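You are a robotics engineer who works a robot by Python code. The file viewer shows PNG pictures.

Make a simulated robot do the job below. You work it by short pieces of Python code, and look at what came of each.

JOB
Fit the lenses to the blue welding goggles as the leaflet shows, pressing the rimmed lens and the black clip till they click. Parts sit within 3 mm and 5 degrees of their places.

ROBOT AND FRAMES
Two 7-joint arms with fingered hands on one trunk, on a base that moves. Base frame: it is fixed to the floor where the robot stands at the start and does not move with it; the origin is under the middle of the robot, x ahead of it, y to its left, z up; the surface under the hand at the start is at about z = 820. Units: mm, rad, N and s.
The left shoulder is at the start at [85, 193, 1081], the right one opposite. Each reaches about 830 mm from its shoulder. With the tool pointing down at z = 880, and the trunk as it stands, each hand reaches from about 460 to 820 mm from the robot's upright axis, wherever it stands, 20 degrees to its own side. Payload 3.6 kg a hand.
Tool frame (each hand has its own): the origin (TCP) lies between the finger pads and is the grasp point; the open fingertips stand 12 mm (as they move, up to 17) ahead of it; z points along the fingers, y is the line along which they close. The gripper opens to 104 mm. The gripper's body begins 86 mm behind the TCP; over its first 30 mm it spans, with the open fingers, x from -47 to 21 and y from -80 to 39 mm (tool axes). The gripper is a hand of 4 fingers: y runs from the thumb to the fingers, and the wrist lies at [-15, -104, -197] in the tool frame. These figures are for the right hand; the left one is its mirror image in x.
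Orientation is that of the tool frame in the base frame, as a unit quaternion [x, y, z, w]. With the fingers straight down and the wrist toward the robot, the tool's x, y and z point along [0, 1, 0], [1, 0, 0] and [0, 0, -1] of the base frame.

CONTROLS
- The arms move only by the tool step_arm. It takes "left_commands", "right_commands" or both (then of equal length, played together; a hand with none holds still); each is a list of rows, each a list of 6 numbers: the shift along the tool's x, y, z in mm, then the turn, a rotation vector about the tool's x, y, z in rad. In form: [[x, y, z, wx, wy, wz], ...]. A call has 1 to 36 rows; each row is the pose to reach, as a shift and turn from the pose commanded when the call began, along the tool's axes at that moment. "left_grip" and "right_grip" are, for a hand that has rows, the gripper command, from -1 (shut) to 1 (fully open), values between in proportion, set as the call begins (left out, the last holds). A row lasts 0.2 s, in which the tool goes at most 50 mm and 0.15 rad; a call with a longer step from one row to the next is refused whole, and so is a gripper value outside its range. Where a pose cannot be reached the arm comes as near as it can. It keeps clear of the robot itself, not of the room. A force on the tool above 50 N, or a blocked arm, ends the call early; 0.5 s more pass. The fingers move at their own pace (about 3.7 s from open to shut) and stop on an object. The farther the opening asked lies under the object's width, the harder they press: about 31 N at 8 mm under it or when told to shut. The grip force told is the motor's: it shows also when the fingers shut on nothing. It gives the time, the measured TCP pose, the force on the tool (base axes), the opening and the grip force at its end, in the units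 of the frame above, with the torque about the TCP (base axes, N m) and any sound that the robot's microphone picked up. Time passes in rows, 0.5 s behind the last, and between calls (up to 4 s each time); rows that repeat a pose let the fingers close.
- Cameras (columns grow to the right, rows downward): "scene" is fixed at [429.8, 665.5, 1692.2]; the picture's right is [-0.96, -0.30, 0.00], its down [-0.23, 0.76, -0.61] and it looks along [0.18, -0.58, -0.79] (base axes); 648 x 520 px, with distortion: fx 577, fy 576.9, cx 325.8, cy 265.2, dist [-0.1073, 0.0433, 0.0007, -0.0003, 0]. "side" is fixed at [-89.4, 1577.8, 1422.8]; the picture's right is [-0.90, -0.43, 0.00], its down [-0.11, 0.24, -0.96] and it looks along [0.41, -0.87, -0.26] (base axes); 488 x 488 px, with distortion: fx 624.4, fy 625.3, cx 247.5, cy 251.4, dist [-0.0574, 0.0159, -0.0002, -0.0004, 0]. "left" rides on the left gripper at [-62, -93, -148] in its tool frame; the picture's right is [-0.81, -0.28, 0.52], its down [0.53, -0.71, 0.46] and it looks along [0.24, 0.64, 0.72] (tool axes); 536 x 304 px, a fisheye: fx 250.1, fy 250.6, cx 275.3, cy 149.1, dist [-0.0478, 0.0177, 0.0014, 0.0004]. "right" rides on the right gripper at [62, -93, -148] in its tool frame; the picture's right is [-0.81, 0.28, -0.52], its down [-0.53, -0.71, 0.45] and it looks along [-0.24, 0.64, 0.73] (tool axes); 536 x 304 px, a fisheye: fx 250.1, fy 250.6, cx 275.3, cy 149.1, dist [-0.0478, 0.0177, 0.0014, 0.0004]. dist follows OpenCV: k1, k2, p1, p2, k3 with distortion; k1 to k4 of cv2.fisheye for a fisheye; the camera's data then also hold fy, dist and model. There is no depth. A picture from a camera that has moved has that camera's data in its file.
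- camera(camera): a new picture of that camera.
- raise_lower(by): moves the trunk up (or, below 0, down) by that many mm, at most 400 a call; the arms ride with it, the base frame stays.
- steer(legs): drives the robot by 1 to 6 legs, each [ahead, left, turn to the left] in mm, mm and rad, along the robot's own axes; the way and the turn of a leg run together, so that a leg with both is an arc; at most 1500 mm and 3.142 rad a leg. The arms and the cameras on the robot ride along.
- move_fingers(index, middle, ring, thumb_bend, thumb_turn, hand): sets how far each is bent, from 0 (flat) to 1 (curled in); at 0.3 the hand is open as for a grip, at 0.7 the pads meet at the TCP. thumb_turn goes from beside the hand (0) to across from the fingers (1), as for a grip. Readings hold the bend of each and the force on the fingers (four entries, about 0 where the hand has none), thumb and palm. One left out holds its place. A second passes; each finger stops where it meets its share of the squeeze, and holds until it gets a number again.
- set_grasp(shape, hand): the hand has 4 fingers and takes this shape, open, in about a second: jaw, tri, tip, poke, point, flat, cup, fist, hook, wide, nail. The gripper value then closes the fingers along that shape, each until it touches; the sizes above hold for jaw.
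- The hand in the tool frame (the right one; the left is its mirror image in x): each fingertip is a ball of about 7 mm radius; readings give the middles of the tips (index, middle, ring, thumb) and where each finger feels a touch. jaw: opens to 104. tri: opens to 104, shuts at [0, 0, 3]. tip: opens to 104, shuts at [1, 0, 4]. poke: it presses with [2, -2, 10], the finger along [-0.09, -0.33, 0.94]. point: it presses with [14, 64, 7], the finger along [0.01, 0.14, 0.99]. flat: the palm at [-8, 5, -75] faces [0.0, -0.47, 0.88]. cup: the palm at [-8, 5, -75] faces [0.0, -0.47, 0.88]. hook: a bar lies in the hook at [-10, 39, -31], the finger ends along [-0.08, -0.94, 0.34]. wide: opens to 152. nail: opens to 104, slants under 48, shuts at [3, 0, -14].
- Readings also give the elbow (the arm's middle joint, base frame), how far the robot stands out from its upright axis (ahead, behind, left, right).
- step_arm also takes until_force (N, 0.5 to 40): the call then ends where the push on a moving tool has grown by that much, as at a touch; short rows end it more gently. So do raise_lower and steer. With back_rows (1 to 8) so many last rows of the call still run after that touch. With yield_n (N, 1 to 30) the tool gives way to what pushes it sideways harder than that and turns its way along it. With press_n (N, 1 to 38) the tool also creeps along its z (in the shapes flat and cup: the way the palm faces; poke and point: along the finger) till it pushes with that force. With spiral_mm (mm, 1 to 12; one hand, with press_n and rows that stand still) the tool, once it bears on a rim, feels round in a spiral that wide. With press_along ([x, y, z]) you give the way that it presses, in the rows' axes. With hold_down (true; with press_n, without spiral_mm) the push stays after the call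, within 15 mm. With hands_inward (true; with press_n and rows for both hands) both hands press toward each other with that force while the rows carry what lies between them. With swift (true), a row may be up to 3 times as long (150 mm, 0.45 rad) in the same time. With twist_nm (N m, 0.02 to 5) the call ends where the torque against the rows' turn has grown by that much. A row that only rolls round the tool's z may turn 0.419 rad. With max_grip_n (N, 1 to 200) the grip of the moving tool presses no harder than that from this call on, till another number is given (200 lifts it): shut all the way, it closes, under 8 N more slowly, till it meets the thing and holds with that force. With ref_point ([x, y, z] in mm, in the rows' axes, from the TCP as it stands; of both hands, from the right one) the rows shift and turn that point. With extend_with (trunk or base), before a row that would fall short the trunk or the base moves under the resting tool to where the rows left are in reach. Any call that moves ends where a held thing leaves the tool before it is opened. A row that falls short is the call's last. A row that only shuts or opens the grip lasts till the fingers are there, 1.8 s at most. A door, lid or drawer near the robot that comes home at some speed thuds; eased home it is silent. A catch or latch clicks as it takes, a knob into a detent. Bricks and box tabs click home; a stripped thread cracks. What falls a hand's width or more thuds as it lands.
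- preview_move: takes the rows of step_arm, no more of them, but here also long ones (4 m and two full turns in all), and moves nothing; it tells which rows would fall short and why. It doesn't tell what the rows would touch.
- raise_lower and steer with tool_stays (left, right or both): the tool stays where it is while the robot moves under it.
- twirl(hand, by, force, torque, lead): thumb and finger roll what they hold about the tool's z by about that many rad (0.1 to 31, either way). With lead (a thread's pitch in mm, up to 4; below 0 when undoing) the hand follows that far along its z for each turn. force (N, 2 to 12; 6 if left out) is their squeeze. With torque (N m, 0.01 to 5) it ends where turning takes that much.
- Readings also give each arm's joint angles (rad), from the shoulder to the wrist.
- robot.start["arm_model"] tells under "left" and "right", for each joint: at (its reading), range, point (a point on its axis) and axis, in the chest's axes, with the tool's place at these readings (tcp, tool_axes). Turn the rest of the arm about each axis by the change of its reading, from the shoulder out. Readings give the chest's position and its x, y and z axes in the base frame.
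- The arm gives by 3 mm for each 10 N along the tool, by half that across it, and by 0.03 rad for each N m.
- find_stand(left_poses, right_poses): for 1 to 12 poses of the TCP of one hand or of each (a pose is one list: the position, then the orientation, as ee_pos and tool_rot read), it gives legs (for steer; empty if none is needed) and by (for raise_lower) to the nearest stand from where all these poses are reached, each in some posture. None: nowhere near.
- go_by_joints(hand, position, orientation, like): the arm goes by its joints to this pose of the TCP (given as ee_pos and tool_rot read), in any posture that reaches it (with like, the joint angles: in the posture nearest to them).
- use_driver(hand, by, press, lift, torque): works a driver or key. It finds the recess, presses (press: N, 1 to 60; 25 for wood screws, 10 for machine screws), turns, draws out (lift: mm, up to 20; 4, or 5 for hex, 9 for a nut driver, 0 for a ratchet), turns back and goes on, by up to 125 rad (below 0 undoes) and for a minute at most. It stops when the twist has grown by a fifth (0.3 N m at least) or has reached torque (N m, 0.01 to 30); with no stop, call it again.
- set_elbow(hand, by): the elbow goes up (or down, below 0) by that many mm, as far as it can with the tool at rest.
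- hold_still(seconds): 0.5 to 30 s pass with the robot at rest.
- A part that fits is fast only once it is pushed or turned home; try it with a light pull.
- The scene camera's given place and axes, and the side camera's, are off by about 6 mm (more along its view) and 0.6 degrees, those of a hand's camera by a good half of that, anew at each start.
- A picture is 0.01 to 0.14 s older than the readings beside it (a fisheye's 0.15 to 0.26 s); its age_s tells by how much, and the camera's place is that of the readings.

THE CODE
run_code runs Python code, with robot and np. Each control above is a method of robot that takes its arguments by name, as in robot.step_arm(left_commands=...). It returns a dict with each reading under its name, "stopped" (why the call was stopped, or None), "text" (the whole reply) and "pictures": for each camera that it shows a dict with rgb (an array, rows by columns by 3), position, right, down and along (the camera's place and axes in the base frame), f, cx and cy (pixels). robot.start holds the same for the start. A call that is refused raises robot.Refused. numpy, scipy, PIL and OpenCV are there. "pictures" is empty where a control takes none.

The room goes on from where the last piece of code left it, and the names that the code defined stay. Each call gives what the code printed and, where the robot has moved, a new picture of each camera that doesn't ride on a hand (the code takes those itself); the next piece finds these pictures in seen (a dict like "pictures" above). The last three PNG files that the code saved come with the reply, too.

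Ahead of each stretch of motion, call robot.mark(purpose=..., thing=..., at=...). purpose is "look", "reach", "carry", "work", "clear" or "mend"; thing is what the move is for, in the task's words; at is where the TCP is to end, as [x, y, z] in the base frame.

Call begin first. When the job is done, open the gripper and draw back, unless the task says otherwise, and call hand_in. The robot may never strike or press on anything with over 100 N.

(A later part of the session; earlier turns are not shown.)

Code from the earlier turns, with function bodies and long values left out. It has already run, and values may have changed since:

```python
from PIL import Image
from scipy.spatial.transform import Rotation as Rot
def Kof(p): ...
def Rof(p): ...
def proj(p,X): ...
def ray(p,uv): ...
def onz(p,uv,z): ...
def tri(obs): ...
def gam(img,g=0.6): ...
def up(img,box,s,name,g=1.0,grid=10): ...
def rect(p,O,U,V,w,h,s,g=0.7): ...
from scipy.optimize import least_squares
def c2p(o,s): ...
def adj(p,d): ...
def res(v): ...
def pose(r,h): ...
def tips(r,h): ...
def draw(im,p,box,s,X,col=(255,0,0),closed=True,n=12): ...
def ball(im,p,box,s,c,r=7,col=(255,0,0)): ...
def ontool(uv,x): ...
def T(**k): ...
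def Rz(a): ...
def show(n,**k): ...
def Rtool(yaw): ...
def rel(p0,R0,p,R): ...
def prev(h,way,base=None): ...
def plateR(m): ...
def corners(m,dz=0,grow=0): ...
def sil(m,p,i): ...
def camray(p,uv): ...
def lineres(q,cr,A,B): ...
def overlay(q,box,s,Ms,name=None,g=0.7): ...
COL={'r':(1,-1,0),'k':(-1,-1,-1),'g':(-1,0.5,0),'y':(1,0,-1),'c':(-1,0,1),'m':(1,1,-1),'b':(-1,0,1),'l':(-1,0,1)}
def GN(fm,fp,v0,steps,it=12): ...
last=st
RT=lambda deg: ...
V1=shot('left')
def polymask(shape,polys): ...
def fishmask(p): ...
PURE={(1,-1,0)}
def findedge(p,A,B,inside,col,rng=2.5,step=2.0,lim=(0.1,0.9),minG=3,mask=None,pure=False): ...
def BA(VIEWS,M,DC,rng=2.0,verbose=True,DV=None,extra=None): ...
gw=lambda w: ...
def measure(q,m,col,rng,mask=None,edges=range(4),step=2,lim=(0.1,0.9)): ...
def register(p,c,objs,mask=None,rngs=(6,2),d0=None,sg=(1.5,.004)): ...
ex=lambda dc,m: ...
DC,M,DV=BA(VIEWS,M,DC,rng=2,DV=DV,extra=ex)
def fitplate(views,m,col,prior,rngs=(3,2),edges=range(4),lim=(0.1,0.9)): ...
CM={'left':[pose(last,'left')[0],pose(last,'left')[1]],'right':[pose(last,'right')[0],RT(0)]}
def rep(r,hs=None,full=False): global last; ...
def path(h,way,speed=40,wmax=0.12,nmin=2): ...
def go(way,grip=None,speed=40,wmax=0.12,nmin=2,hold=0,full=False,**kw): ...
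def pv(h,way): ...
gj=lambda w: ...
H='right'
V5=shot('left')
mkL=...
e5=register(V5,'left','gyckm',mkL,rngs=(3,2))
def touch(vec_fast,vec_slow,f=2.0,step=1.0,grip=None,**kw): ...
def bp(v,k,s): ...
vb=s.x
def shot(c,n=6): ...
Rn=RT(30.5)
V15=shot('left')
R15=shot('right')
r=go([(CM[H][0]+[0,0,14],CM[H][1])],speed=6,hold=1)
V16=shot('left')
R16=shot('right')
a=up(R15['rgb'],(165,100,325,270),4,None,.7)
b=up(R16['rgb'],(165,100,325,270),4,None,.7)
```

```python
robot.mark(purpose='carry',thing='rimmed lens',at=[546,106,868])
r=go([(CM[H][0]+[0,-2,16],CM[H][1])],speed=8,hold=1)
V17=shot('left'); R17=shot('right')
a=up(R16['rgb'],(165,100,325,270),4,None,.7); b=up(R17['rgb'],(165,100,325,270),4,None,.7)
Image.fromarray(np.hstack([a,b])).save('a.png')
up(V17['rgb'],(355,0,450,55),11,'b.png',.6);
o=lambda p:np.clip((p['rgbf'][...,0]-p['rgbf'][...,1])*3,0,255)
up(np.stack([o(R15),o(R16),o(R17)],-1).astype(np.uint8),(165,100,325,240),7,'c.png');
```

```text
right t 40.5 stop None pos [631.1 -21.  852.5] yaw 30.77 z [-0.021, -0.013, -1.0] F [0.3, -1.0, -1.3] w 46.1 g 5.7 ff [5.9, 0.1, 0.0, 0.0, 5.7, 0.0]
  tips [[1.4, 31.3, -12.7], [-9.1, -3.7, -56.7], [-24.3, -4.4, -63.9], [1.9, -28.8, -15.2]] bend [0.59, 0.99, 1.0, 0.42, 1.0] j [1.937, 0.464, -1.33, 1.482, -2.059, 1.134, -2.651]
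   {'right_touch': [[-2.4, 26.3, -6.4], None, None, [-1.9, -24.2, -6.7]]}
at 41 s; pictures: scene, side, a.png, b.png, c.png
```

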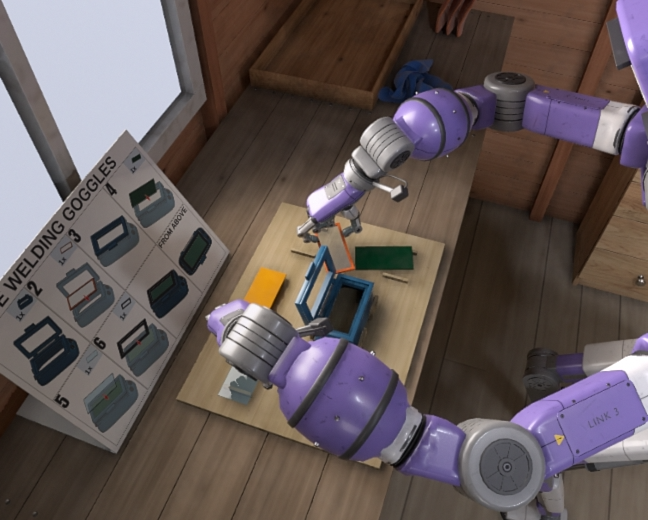

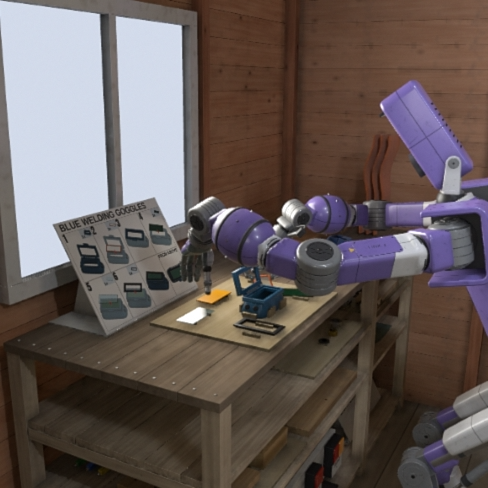

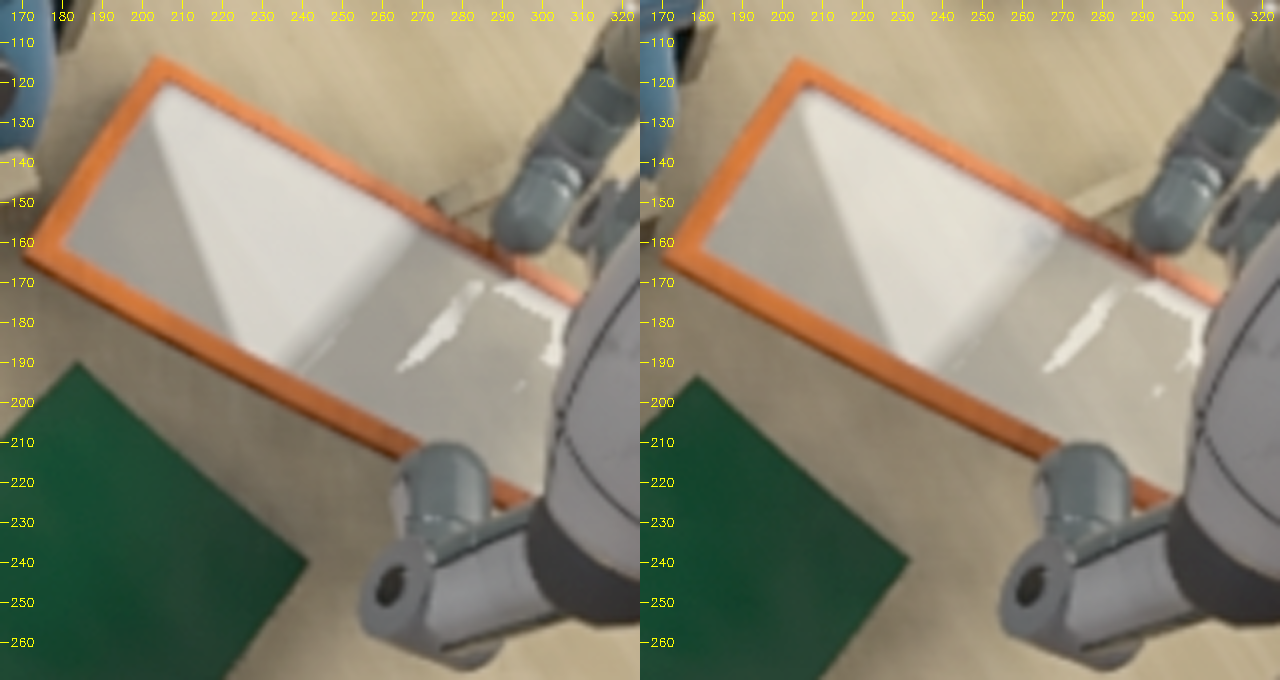

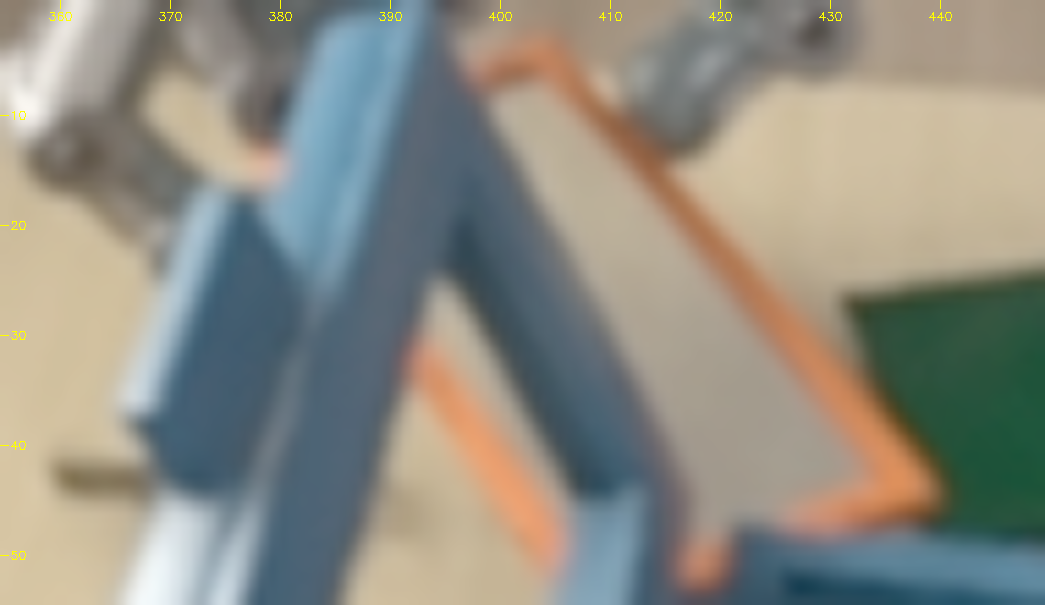

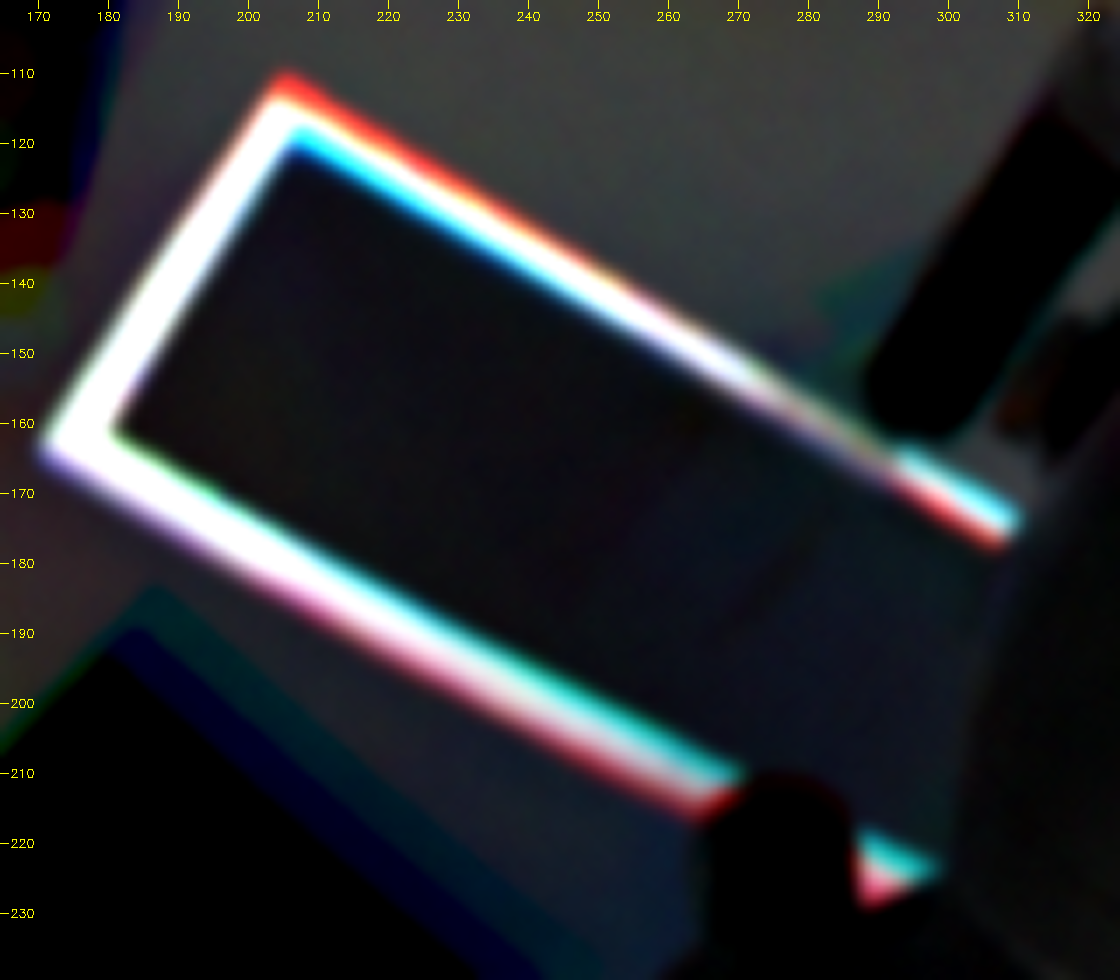

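```python
PURE.add((1,-1,0))
mkH=polymask((304,536),[[(536,80),(335,80),(312,105),(284,155),(288,167),(302,168),(309,176),(302,222),(290,228),(286,212),(274,206),(259,215),(252,258),(288,272),(330,255),(400,303),(536,303)]])|fishmask(V1)
mkLid=polymask((304,536),[[(340,0),(394,0),(418,42),(420,47),(475,51),(475,180),(390,180),(340,90)],[(409,0),(440,0),(420,16),(413,13)]])|fishmask(V1)
r17=adj(R17,DC['right']+register(R17,'right','gym',mkH,rngs=(4,2))); v17=adj(V17,DC['left']+e5)
t,R=pose(last,'right'); Rl=R@Rot.from_rotvec([0,-0.085,0]).as_matrix()@Rot.from_rotvec([-0.025,0,0]).as_matrix()
def mfrom(c,Rl,dims):
    n=-Rl[:,2]; a=-Rl[:,0]; return np.r_[c,-n[1],n[0],np.arctan2(a[1],a[0]),dims]
m=mfrom(t+R@[23.5,2.5,-5],Rl,[107.9,51,1.2])
m=fitplate([(r17,mkH),(v17,mkLid)],m,COL['r'],lambda m:[0],rngs=(4,2,1.5))
print(corners(m)); print((corners(m)-t)@R,(r17['position']-t)@R)
overlay(r17,(165,100,335,280),6,[m,M['g']],'a.png'); overlay(v17,(345,0,460,70),11,[m,M['g']],'b.png');
```

```text
reg [-1.89  3.05  1.51] [-0.    0.07  0.15] world [-1.32 -1.32 -3.41] 0.10588944053749835
fit [622.38   0.5  856.15] [ -4.8   -1.35 -58.4 ] sd [0.05 0.06 0.11] [0.16 0.15 0.11] res 0.10252646747617264 [(1, 38), (2, 24), (3, 43), (2, 3), (3, 18)]
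[[628.87 -58.6  861.27]
 [672.32 -31.92 860.06]
 [615.89  59.59 851.03]
 [572.44  32.92 852.24]]
[[-31.17 -21.36  -8.22]
 [-30.48  29.63  -8.29]
 [ 77.03  28.18   0.73]
 [ 76.34 -22.81   0.8 ]] [  62.15  -94.63 -148.27]
at 41 s; pictures: a.png, b.png
```

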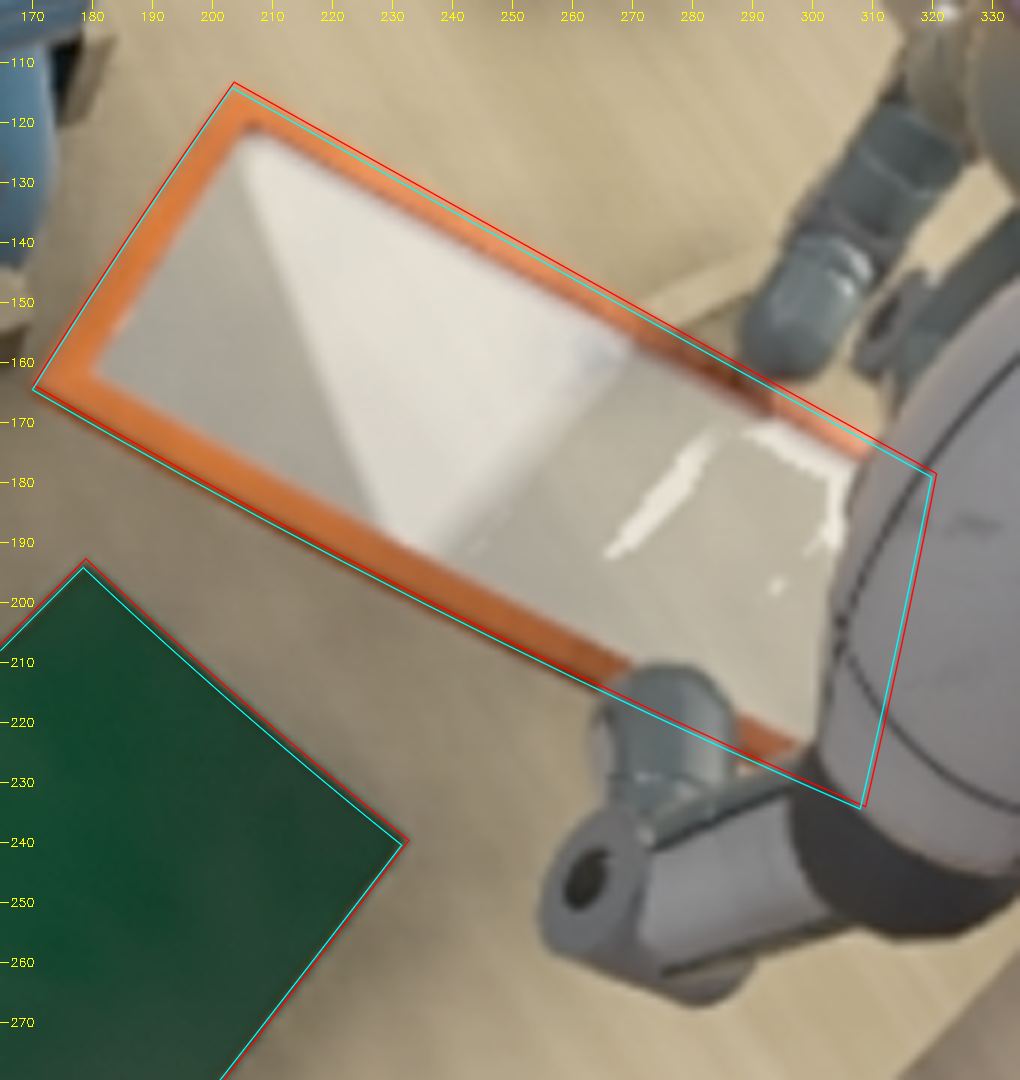

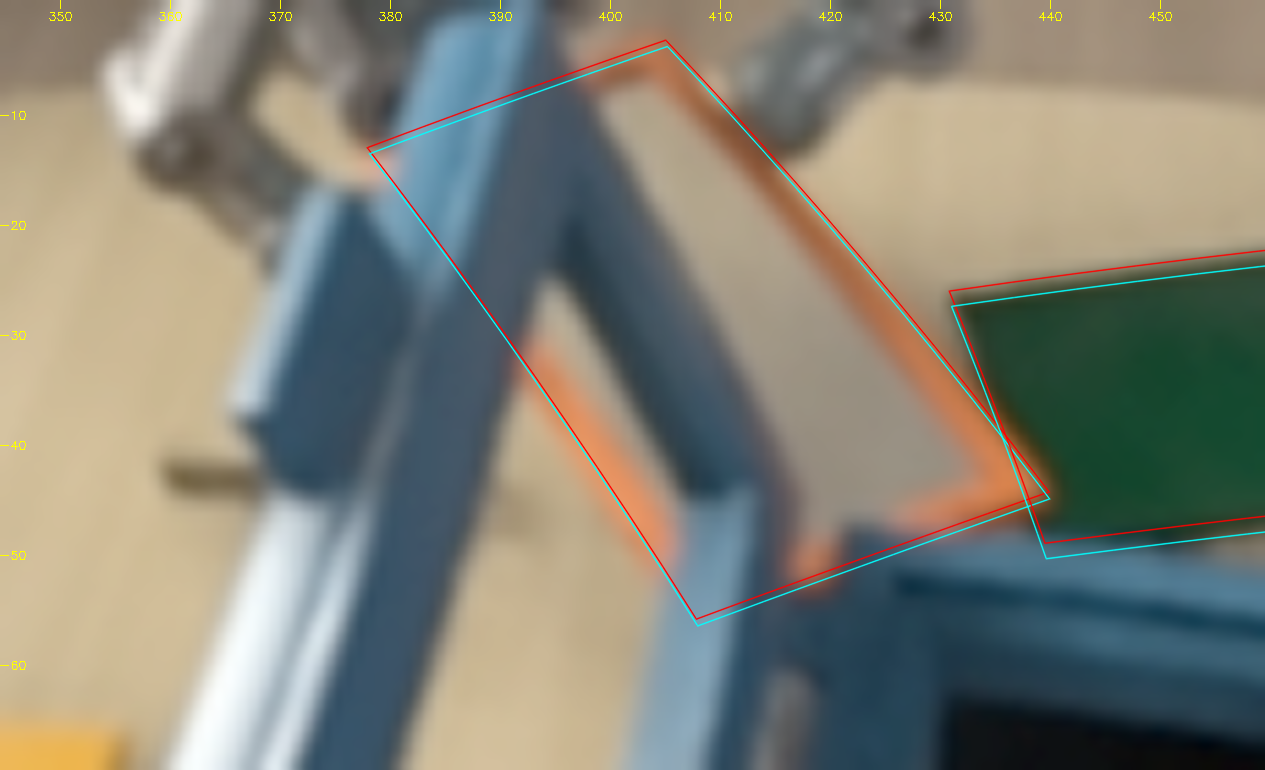

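```python
CB=vb[:3].copy(); yawB=vb[3]; RB=Rz(yawB)
def Ry(a): return Rot.from_rotvec([0,a,0]).as_matrix()
def Rx(a): return Rot.from_rotvec([a,0,0]).as_matrix()
def toolfor(m,c,Rl):
    # commanded tool pose that brings the held plate m (as now measured) to centre c, axes Rl
    p0,R0=CM[H]; dR=Rl@plateR(m).T
    return (np.asarray(c,float)+dR@(p0-m[:3]),dR@R0)
Mh=m.copy()
RL=RB@Ry(np.radians(2.5))@Rz(-np.pi/2)
way=[toolfor(Mh,(610,-10,893),Rx(-.05)@Rz(np.radians(-66))),toolfor(Mh,(550,20,900),Rz(np.radians(-88))),toolfor(Mh,CB+RB@[-21,0,13],RL)]
r=go(way,speed=22,wmax=0.08,hold=1)
R18=shot('right'); V18=shot('left'); S18=shot('scene',3); D18=shot('side',3)
up(R18['rgb'],(150,70,340,280),6,'a.png',.6); up(V18['rgb'],(365,0,510,165),8,'b.png',.6); up(D18['rgb'],(220,235,310,325),11,'c.png',0.6);
```

```text
right t 43.8 stop stopped in row 13 (right hand): the held thing left the tool; the commanded pose is now the measured one pos [533.9  51.7 892.8] yaw -2.39 z [-0.012, 0.091, -0.996] F [0.3, -1.4, 0.6] w 26.3 g 4.6 ff [0.1, 0.1, 0.9, 0.0, 0.1, 0.0]
  tips [[2.3, 19.0, -14.8], [-9.1, -3.7, -56.7], [-24.3, -4.4, -63.9], [1.9, -18.8, -16.0]] bend [0.72, 0.99, 1.0, 0.5, 1.0] j [1.983, 0.3, -1.353, 1.85, -2.321, 1.658, -1.644]
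   {'right_touch': [None, None, [-24.2, 17.0, -29.8], None], 'stopped in row 13 (right hand)': 'the held thing left the tool; the commanded pose is now the measured one'}
at 44 s; pictures: scene, side, a.png, b.png, c.png
```

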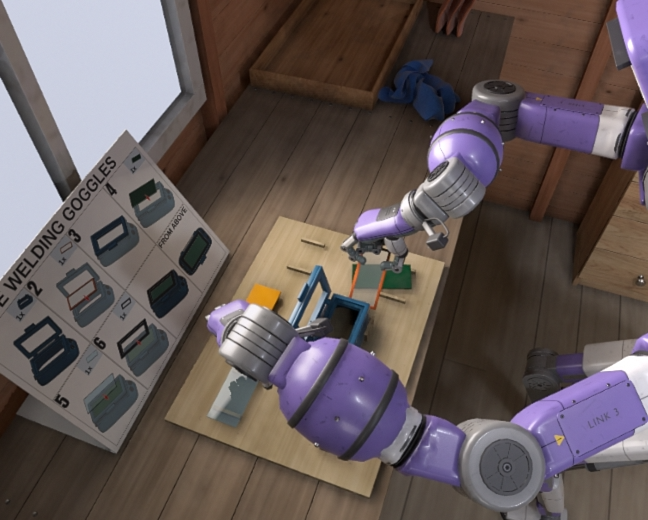

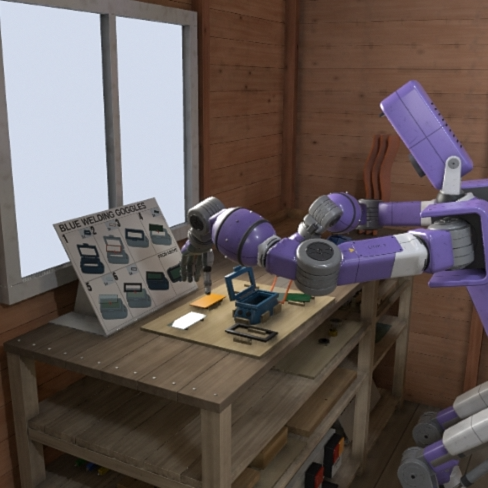

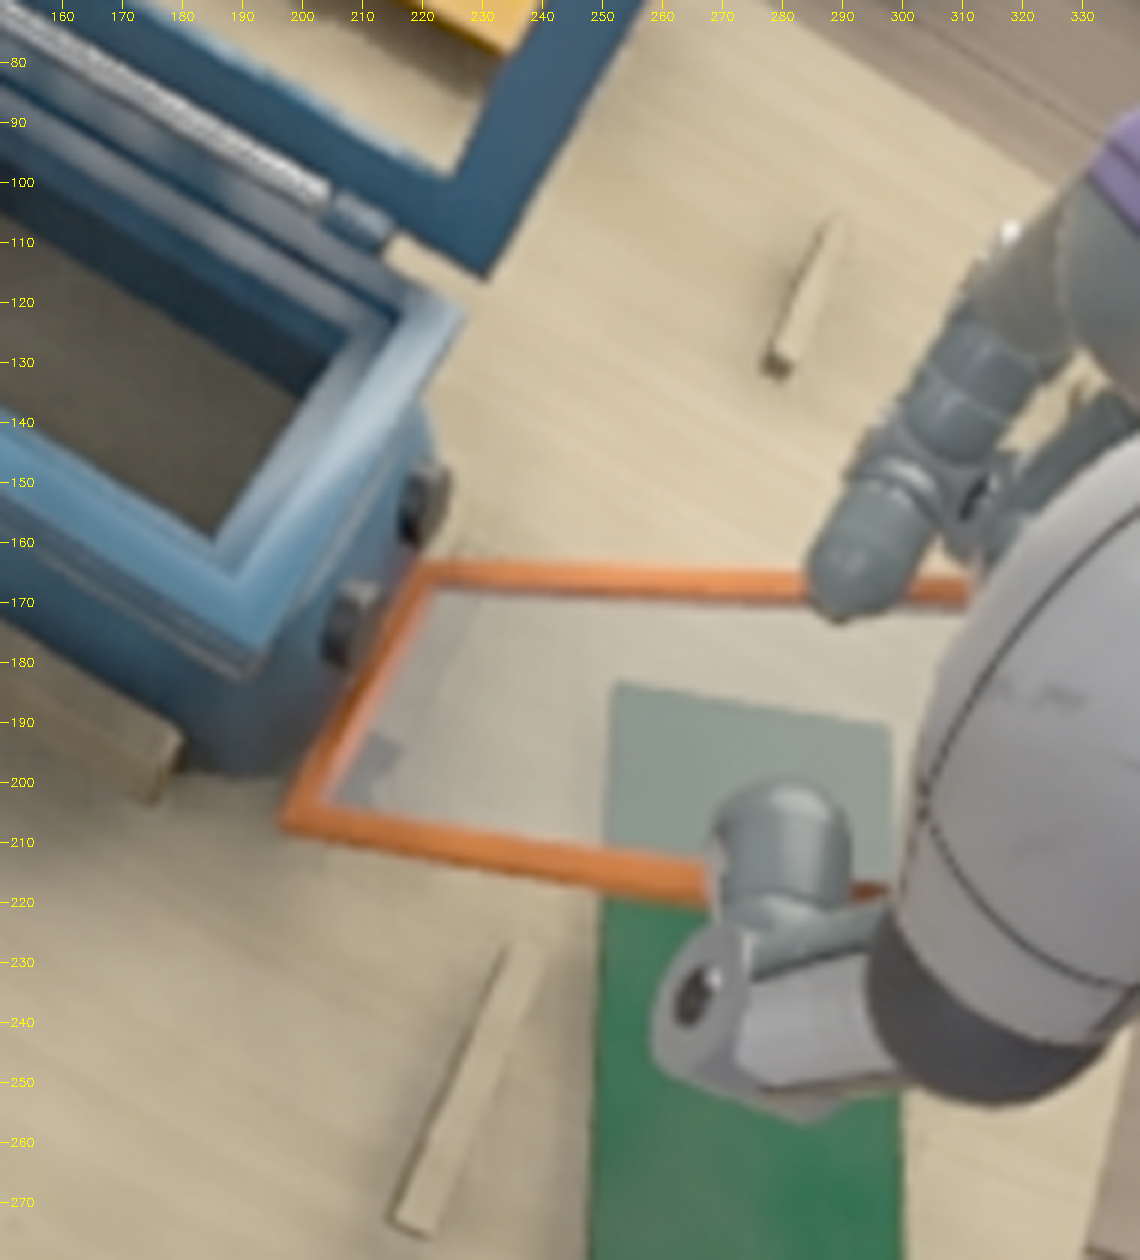

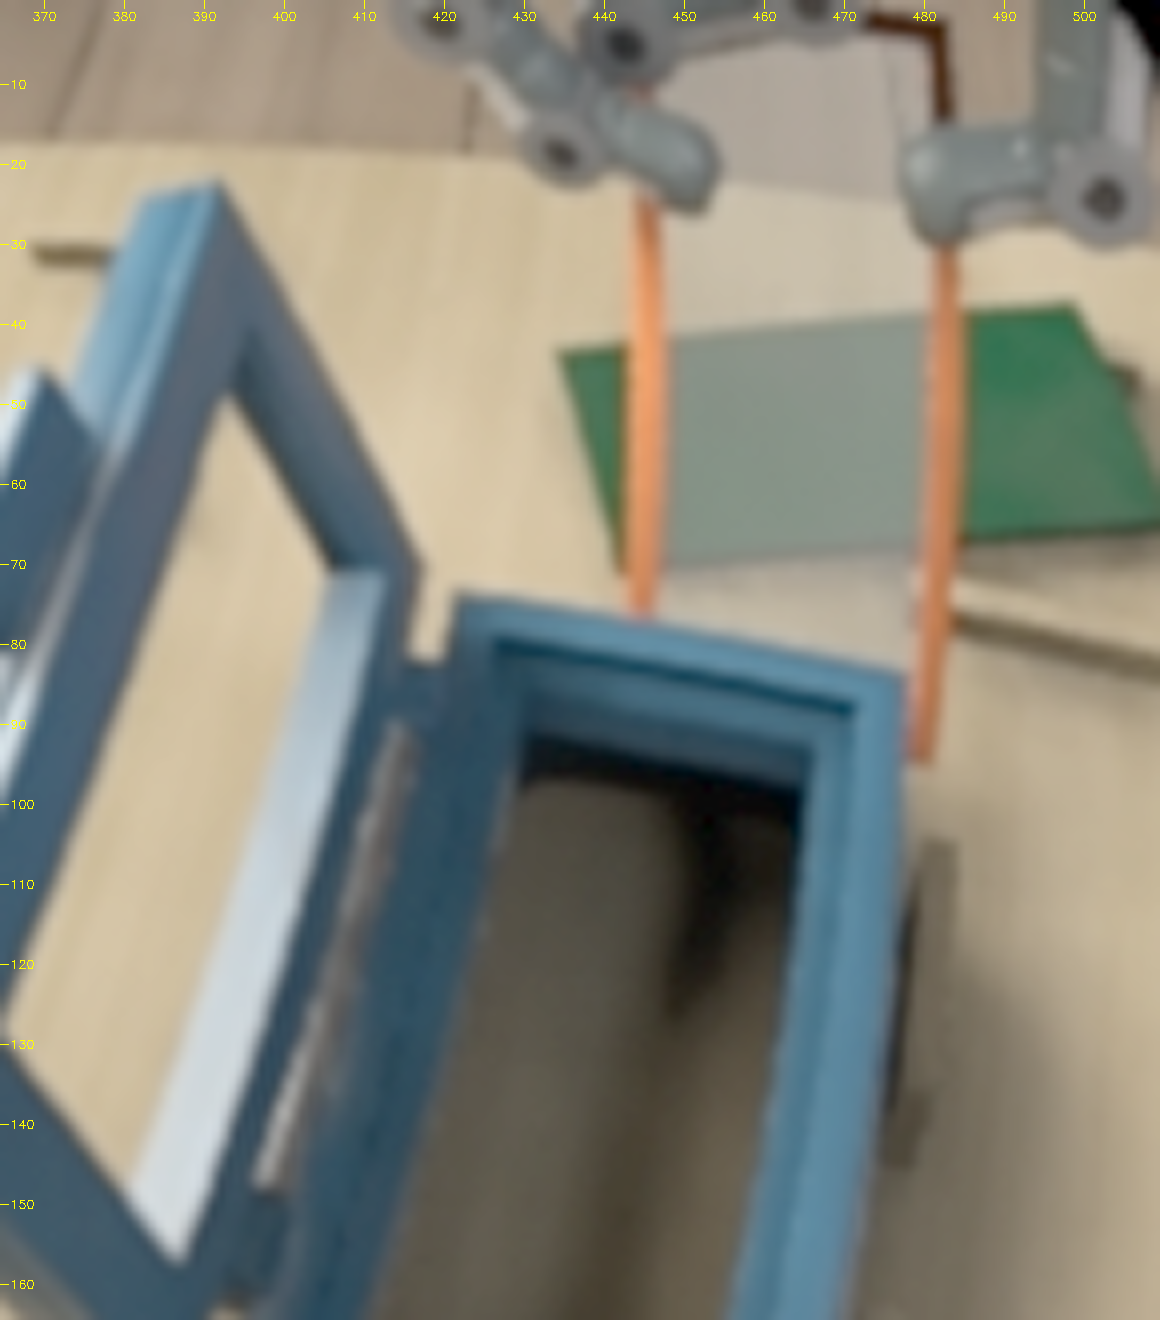

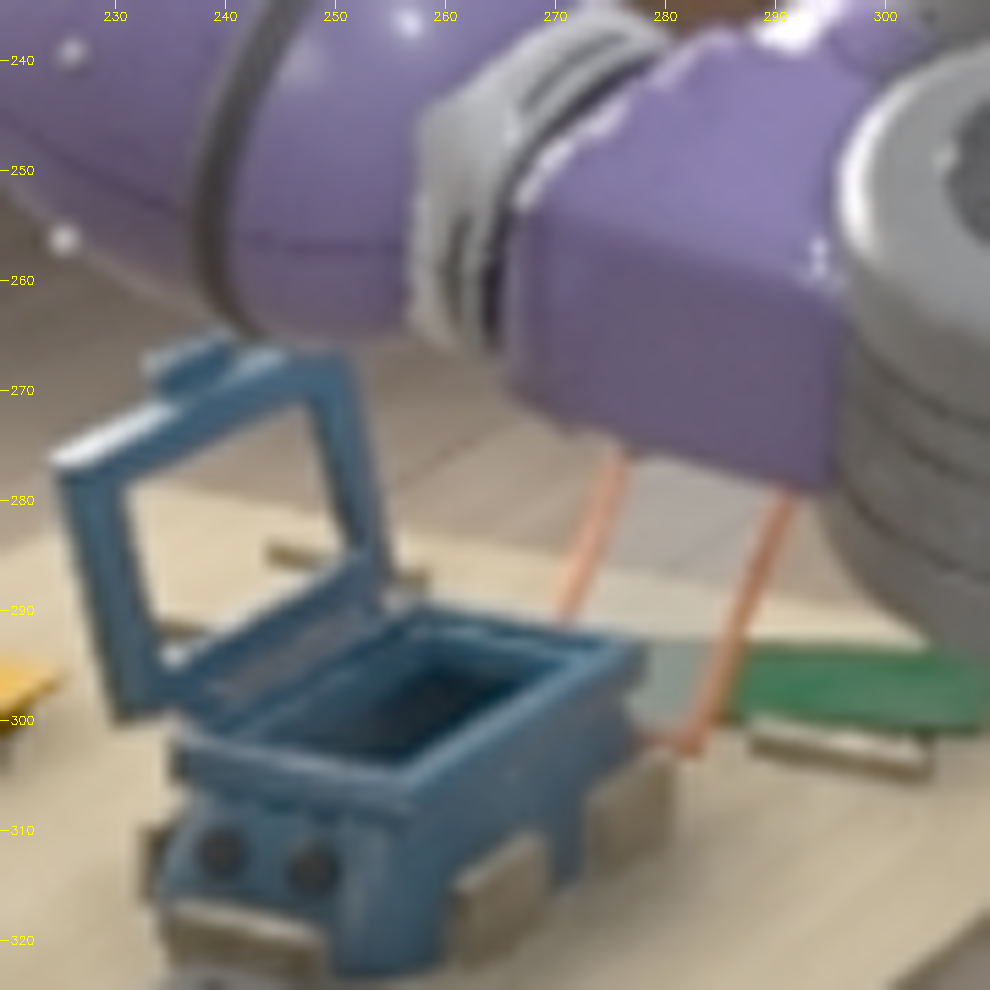

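```python
R19=shot('right'); V19=shot('left'); S19=shot('scene',3); D19=shot('side',3)
print(robot.preview_move(right_commands=[[0]*6])['text'])
up(R19['rgb'],(0,0,400,304),3.4,'a.png',.6,20); overlay(adj(V19,DC['left']+e5),(200,0,536,304),4,[M['c'],M['k'],M['y'],M['m'],M['g']],'b.png'); overlay(adj(S19,DC['scene']),(150,190,470,510),4,[M['c'],M['k'],M['y'],M['m'],M['g']],'c.png');
print(V19['position'],V5['position'])
```

```text
every row is in reach
right fingertips at the last pose, as now bent (base frame): [[554.0, 52.0, 907.0], [532.0, 38.0, 948.0], [529.0, 22.0, 954.0], [516.0, 53.0, 909.0]]
[ 554.3  301.4 1076.3] [ 554.4  301.2 1076.3]
at 44 s; pictures: scene, side, a.png, b.png, c.png
```

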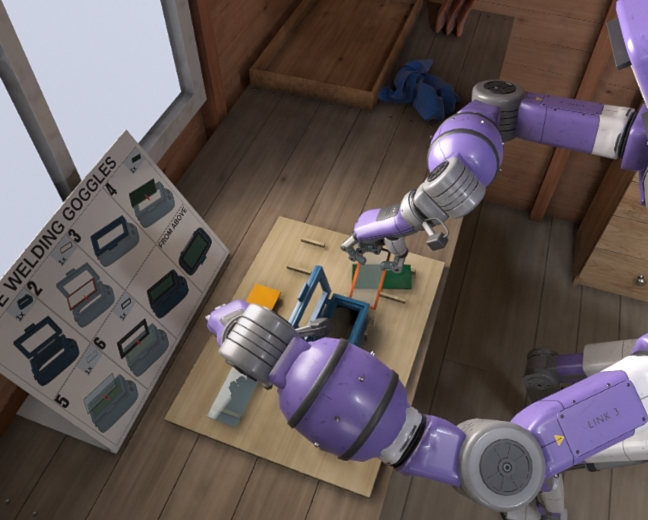

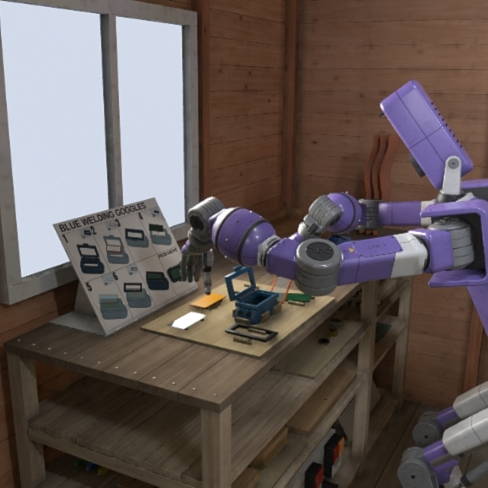

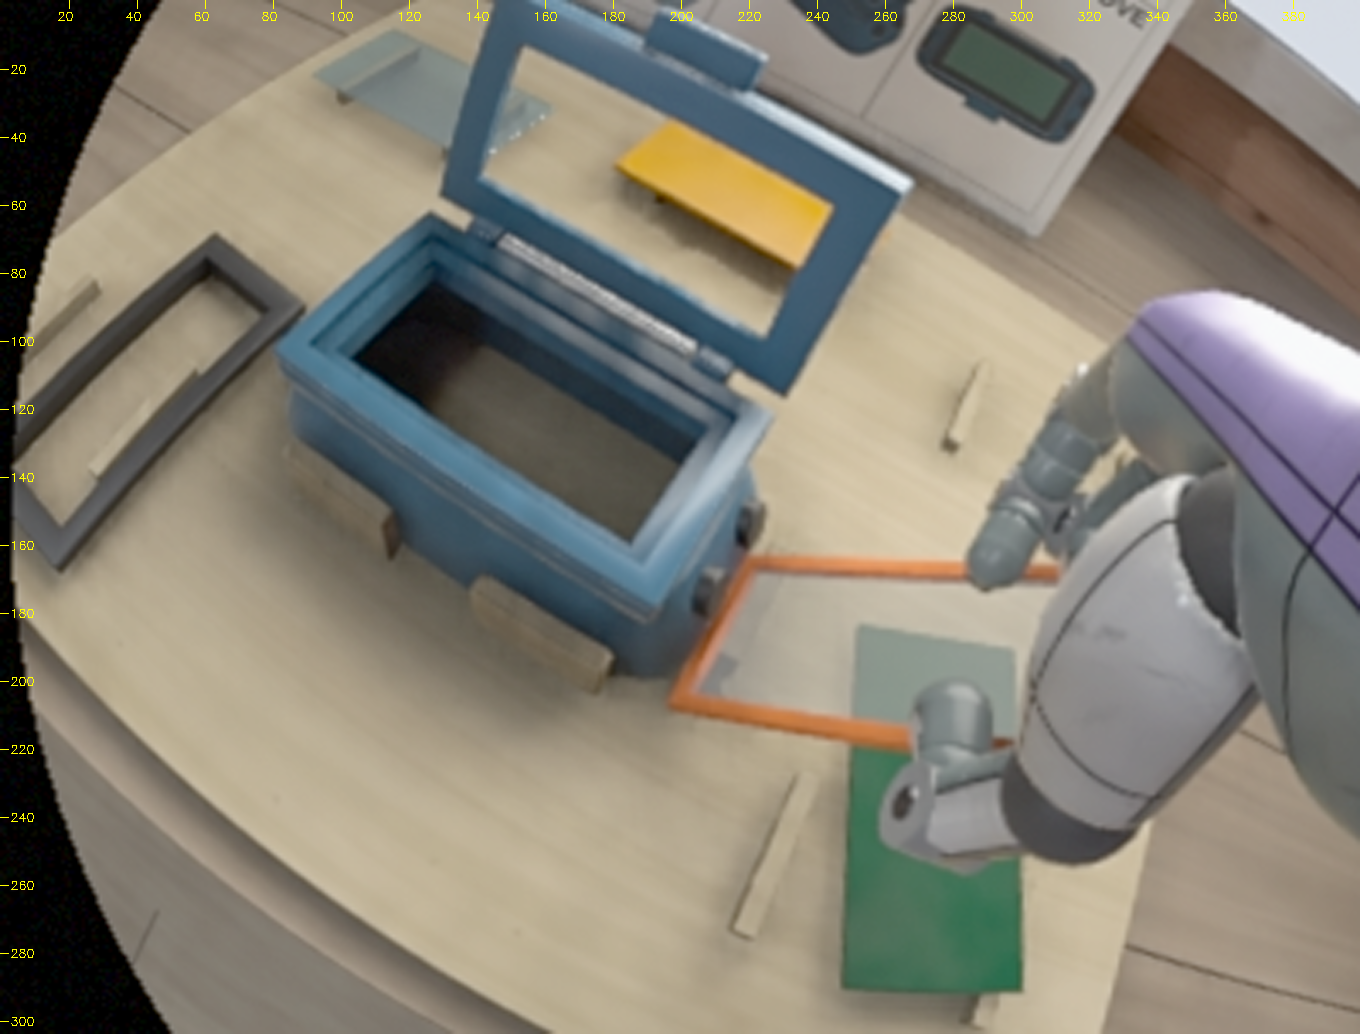

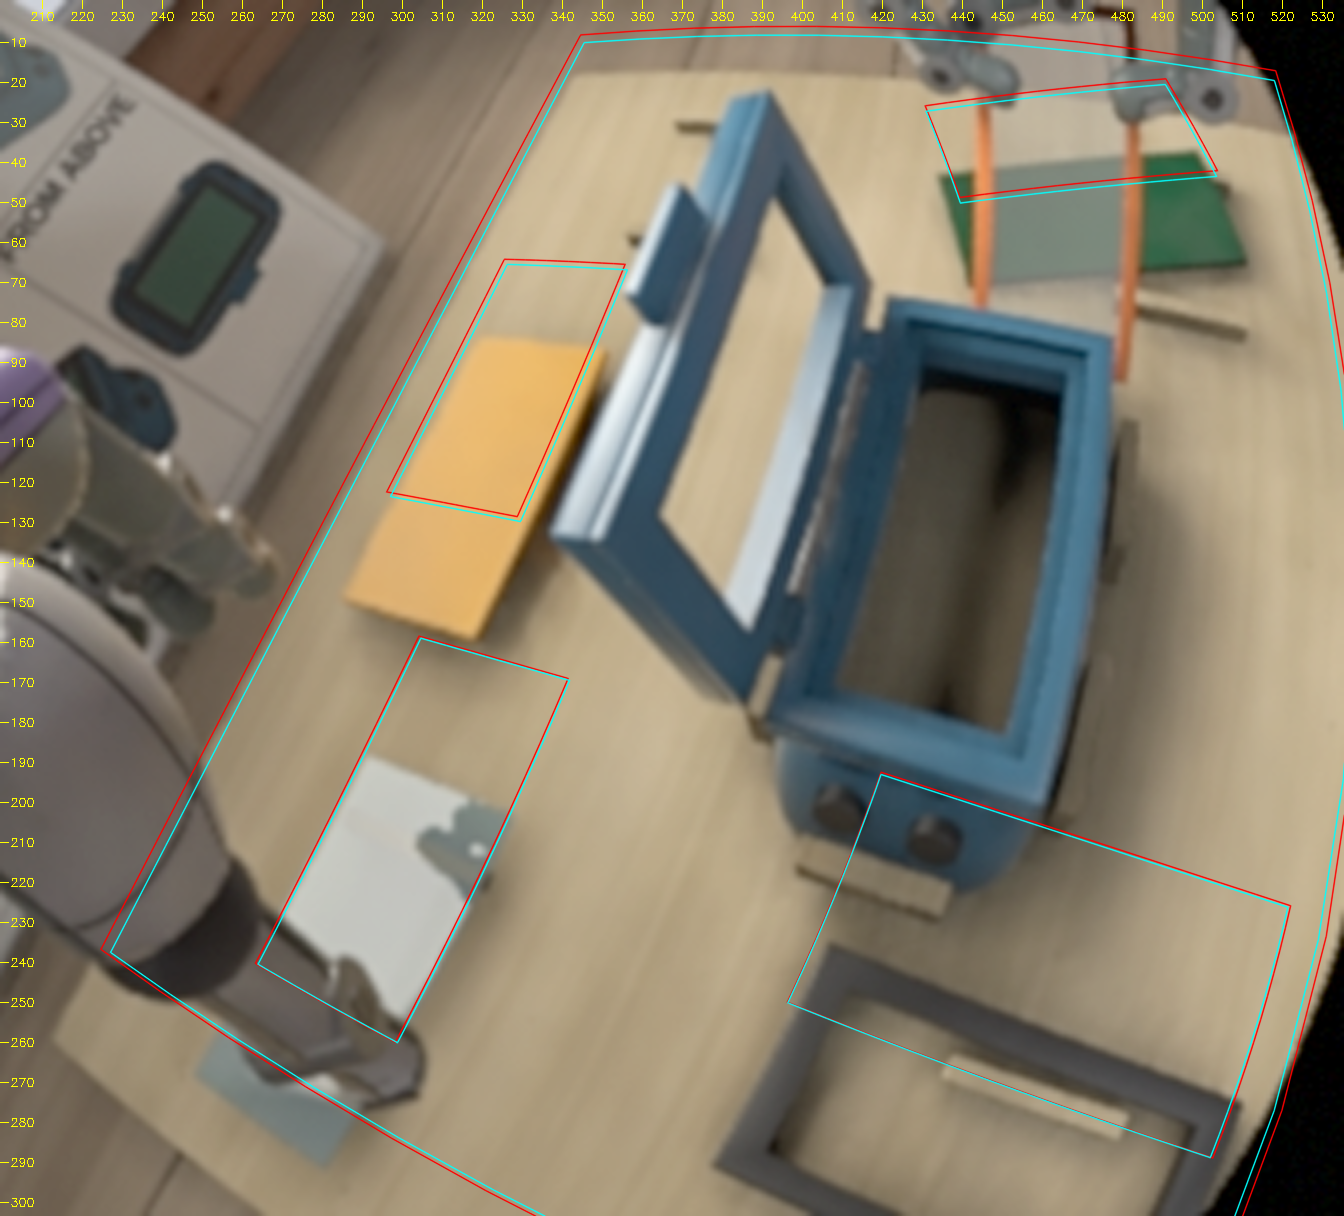

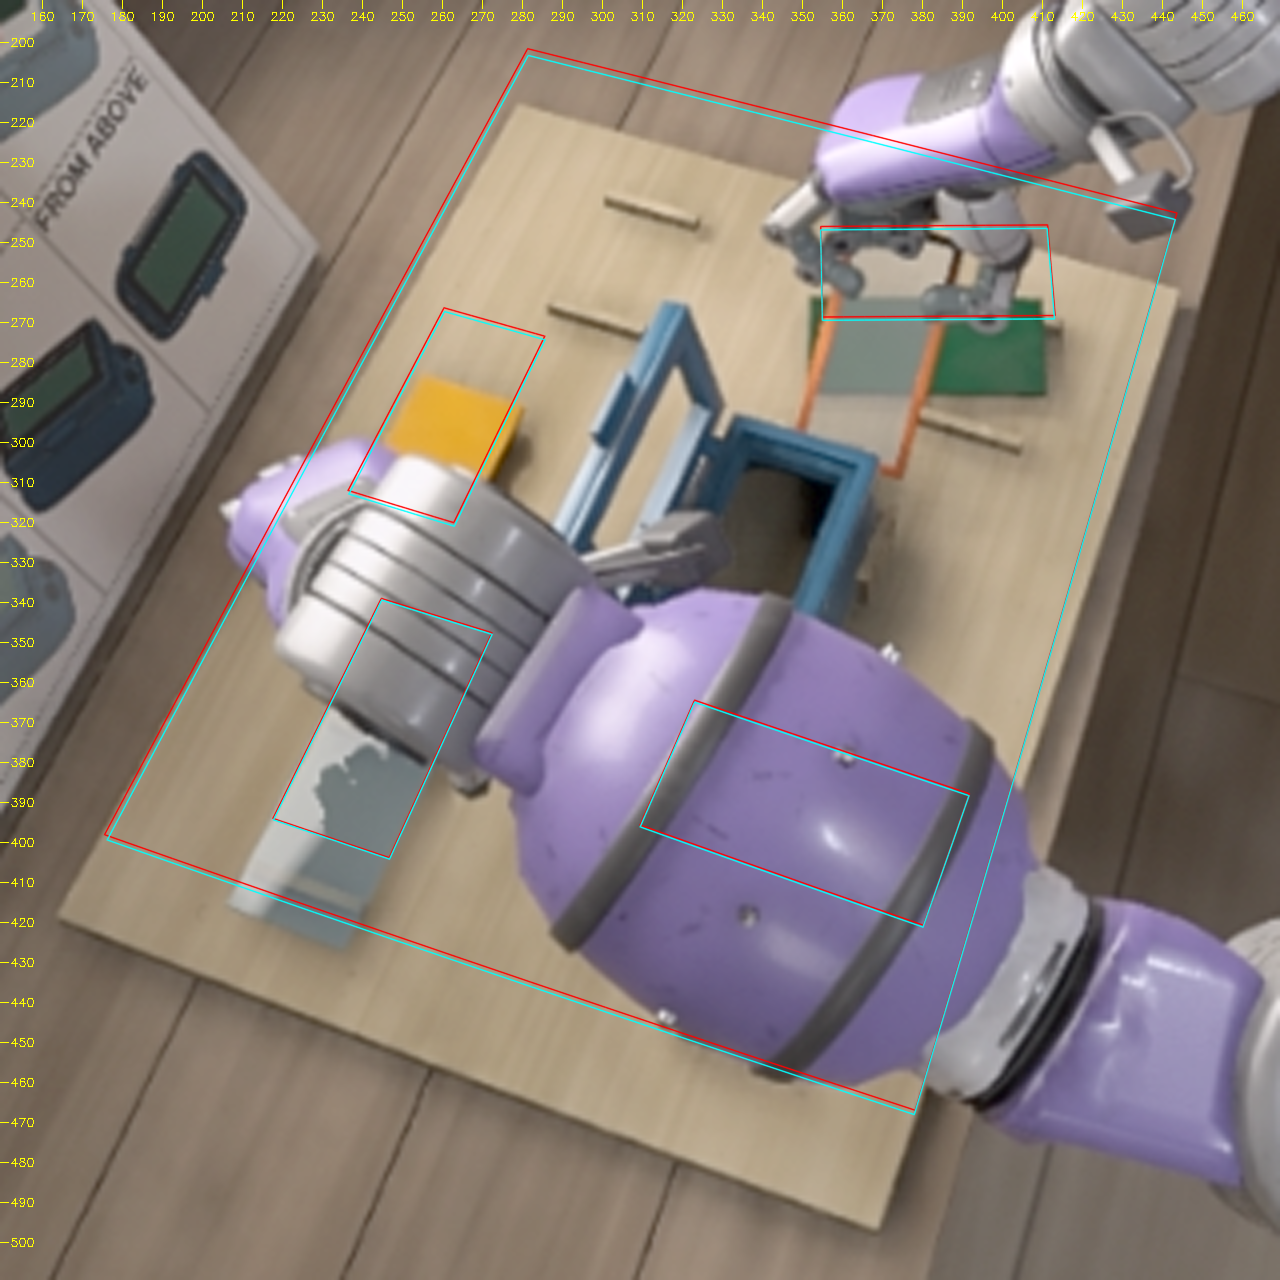

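```python
M_0={k:M[k].copy() for k in M}; CB0=CB.copy(); yawB0=yawB
s19=adj(S19,DC['scene']); v19=adj(V19,DC['left']+e5); W=c2p((150,190),4)
cn=onz(s19,[W(517,104),W(1180,291),W(877,1228),W(57,915)],827.4)
co=corners(M_0['m']); co=np.array([co[np.argmin(np.linalg.norm(co-c,axis=1))] for c in cn])
def mv(X,b): return (np.asarray(X,float)-M_0['m'][:3])@Rz(b[2]).T+M_0['m'][:3]+[b[0],b[1],0]
def mvm(m,b):
    m=m.copy(); m[:3]=mv(m[:3],b); m[5]+=b[2]; m[3:5]=(Rz(b[2])@np.r_[m[3:5],0])[:2]; return m
bd=least_squares(lambda b:(mv(co,b)-cn).ravel(),[0,40,0]).x; print(bd,np.degrees(bd[2]))
for rng in (3,2):
    ms=[(q,k,i,cr) for q,ks,mk in [(v19,'gyck',mkL),(s19,'gyc',None)] for k in ks for i,cr in measure(q,mvm(M_0[k],bd),COL[k],rng,mk)]
    bd,_=GN(lambda b:np.concatenate([lineres(q,cr,*sil(mvm(M_0[k],b),q,i))/.25 for q,k,i,cr in ms]),lambda b:np.zeros(1),bd,np.array([.01,.01,1e-4]))
print(bd,np.degrees(bd[2]),np.linalg.norm(mv(co,bd)-co,axis=1))
M={k:mvm(M_0[k],bd) for k in M_0}; CB=mv(CB0,bd); yawB=yawB0+bd[2]; RB=Rz(yawB); print(CB,np.degrees(yawB))
r19=adj(R19,DC['right']+register(R19,'right','gkm',mkH,rngs=(5,3,2)))
U=c2p((150,70),6); U2=c2p((365,0),8)
c1,e=tri([(r19,U(283,826)),(v19,U2(931,762)),(s19,W(902,478))]); print(c1,e)
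c2,e=tri([(v19,U2(946,23)),(s19,W(963,240))]); print(c2,e,np.linalg.norm(c2-c1))
def rectpts(v): return v[:3]+np.array([[54,-25.5,0],[54,25.5,0],[-54,25.5,0],[-54,-25.5,0]])@Rot.from_rotvec(v[3:]).as_matrix().T
def rs(v):
    c=rectpts(v); r=[proj(q,c[i])[0]-uv for q,i,uv in [(r19,3,U(286,820)),(v19,3,U2(931,762)),(s19,3,W(902,478)),(v19,0,U2(946,23)),(s19,0,W(963,240)),(r19,2,U(414,560))]]
    r+=[lineres(q,camray(q,[uv]),c[i],c[j]) for q,uv,i,j in [(r19,U(960,577),1,2),(r19,U(700,897),0,3),(v19,U2(633,210),1,2),(v19,U2(627,600),1,2)]]
    return np.concatenate(r)
s=least_squares(rs,np.r_[545,60,885,Rot.from_matrix(Rx(-.8)@Rz(-1.7)).as_rotvec()]); cw=rectpts(s.x); print(cw,s.fun.round(1))
t,R=pose(last,'right'); print((cw-t)@R,(r19['position']-t)@R); print(corners(M['g']))
print('block',mv([[578.8,44.4,845],[578.4,51.7,845],[539.5,45.6,845],[539.1,53,845]],bd))
```

```text
[-3.15 42.4  -0.03] -1.5055498222284789
[-2.17 42.36 -0.03] -1.4408936708343443 [39.25 47.56 46.49 37.95]
[561.32 172.89 873.22] -3.506928897785175
reg [-1.7   1.89  1.13] [-0.11  0.05  0.13] world [-1.11  0.38 -2.52] 0.23548049083958753
[516.59 101.18 841.  ] [array([0.2, 0.1]), array([ 0.3, -0. ]), array([-0.3,  0.1])]
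[512.46  24.67 916.86] [array([-0.5, -0.3]), array([0.3, 0.3])] 107.81927775494665
[[512.4   24.55 916.63]
 [563.35  22.5  917.36]
 [567.53  99.54 841.79]
 [516.57 101.59 841.06]] [-0.8  0.9  0.4  0.2 -0.3  0.3 -0.4 -0.2  0.3  0.3  0.9 -0.6  0.  -0.  -0.4 -0.1]
[[-25.8  -20.73 -25.93]
 [-25.58  30.25 -27.47]
 [ 44.45  32.42  54.73]
 [ 44.23 -18.56  56.26]] [  64.36  -94.68 -148.51]
[[582.76  11.25 835.24]
 [569.77  60.4  830.45]
 [464.88  32.92 833.1 ]
 [477.87 -16.22 837.89]]
block [[574.54  87.44 845.  ]
 [574.33  94.75 845.  ]
 [535.28  89.63 845.  ]
 [535.07  97.04 845.  ]]
at 44 s; pictures: none, as the robot has not moved
```

```python
piv=(cw[2]+cw[3])/2+[0,-1.2,-1.2+1.5]; ax=cw[2]-cw[3]; ax/=np.linalg.norm(ax); la=(cw[3]-cw[0]); la/=np.linalg.norm(la)
CM[H]=list(pose(last,H))
def arc(deg,n):
    p0,R0=CM[H]; out=[]
    for u in (1-np.cos(np.pi*np.arange(1,n+1)/n))/2:
        Rr_=Rot.from_rotvec(ax*np.radians(deg*u)).as_matrix(); out.append((piv+Rr_@(p0-piv),Rr_@R0))
    return out
w=arc(32,8); print(w[-1][0],w[-1][1][:,2]); print(robot.preview_move(right_commands=[rel(*CM[H],*x) for x in w])['text'])
robot.mark(purpose='mend',thing='rimmed lens',at=w[-1][0].tolist())
w=arc(11,8); d=Rot.from_rotvec(ax*np.radians(5.5)).apply(la)@CM[H][1]
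r=rep(robot.step_arm(right_commands=[rel(*CM[H],*x) for x in w],press_n=2.5,press_along=d.tolist()))
CM[H]=[pose(r,H)[0],w[-1][1]]
R20=shot('right',3); V20=shot('left',3)
up(R20['rgb'],(120,70,340,280),5,'a.png',.6); up(V20['rgb'],(385,0,530,125),8,'b.png',.6);
```

```text
[533.58  31.87 859.62] [ 0.01  0.6  -0.8 ]
every row is in reach
right fingertips at the last pose, as now bent (base frame): [[553.0, 24.0, 872.0], [530.0, -9.0, 899.0], [528.0, -26.0, 895.0], [515.0, 25.0, 874.0]]
right t 45.7 stop None pos [533.4  47.3 878.7] yaw -2.18 z [-0.003, 0.275, -0.962] F [0.0, 0.5, 0.2] w 30.6 g 0.0 ff [0.0, 0.1, 0.0, 0.1, 0.1, 0.0]
  tips [[1.5, 21.3, -13.8], [-9.8, -3.5, -47.2], [-25.2, -7.3, -55.1], [1.3, -22.5, -14.4]] bend [0.7, 0.93, 0.95, 0.5, 1.0] j [1.881, 0.424, -1.307, 1.943, -2.372, 1.491, -1.59]
at 46 s; pictures: scene, side, a.png, b.png
```

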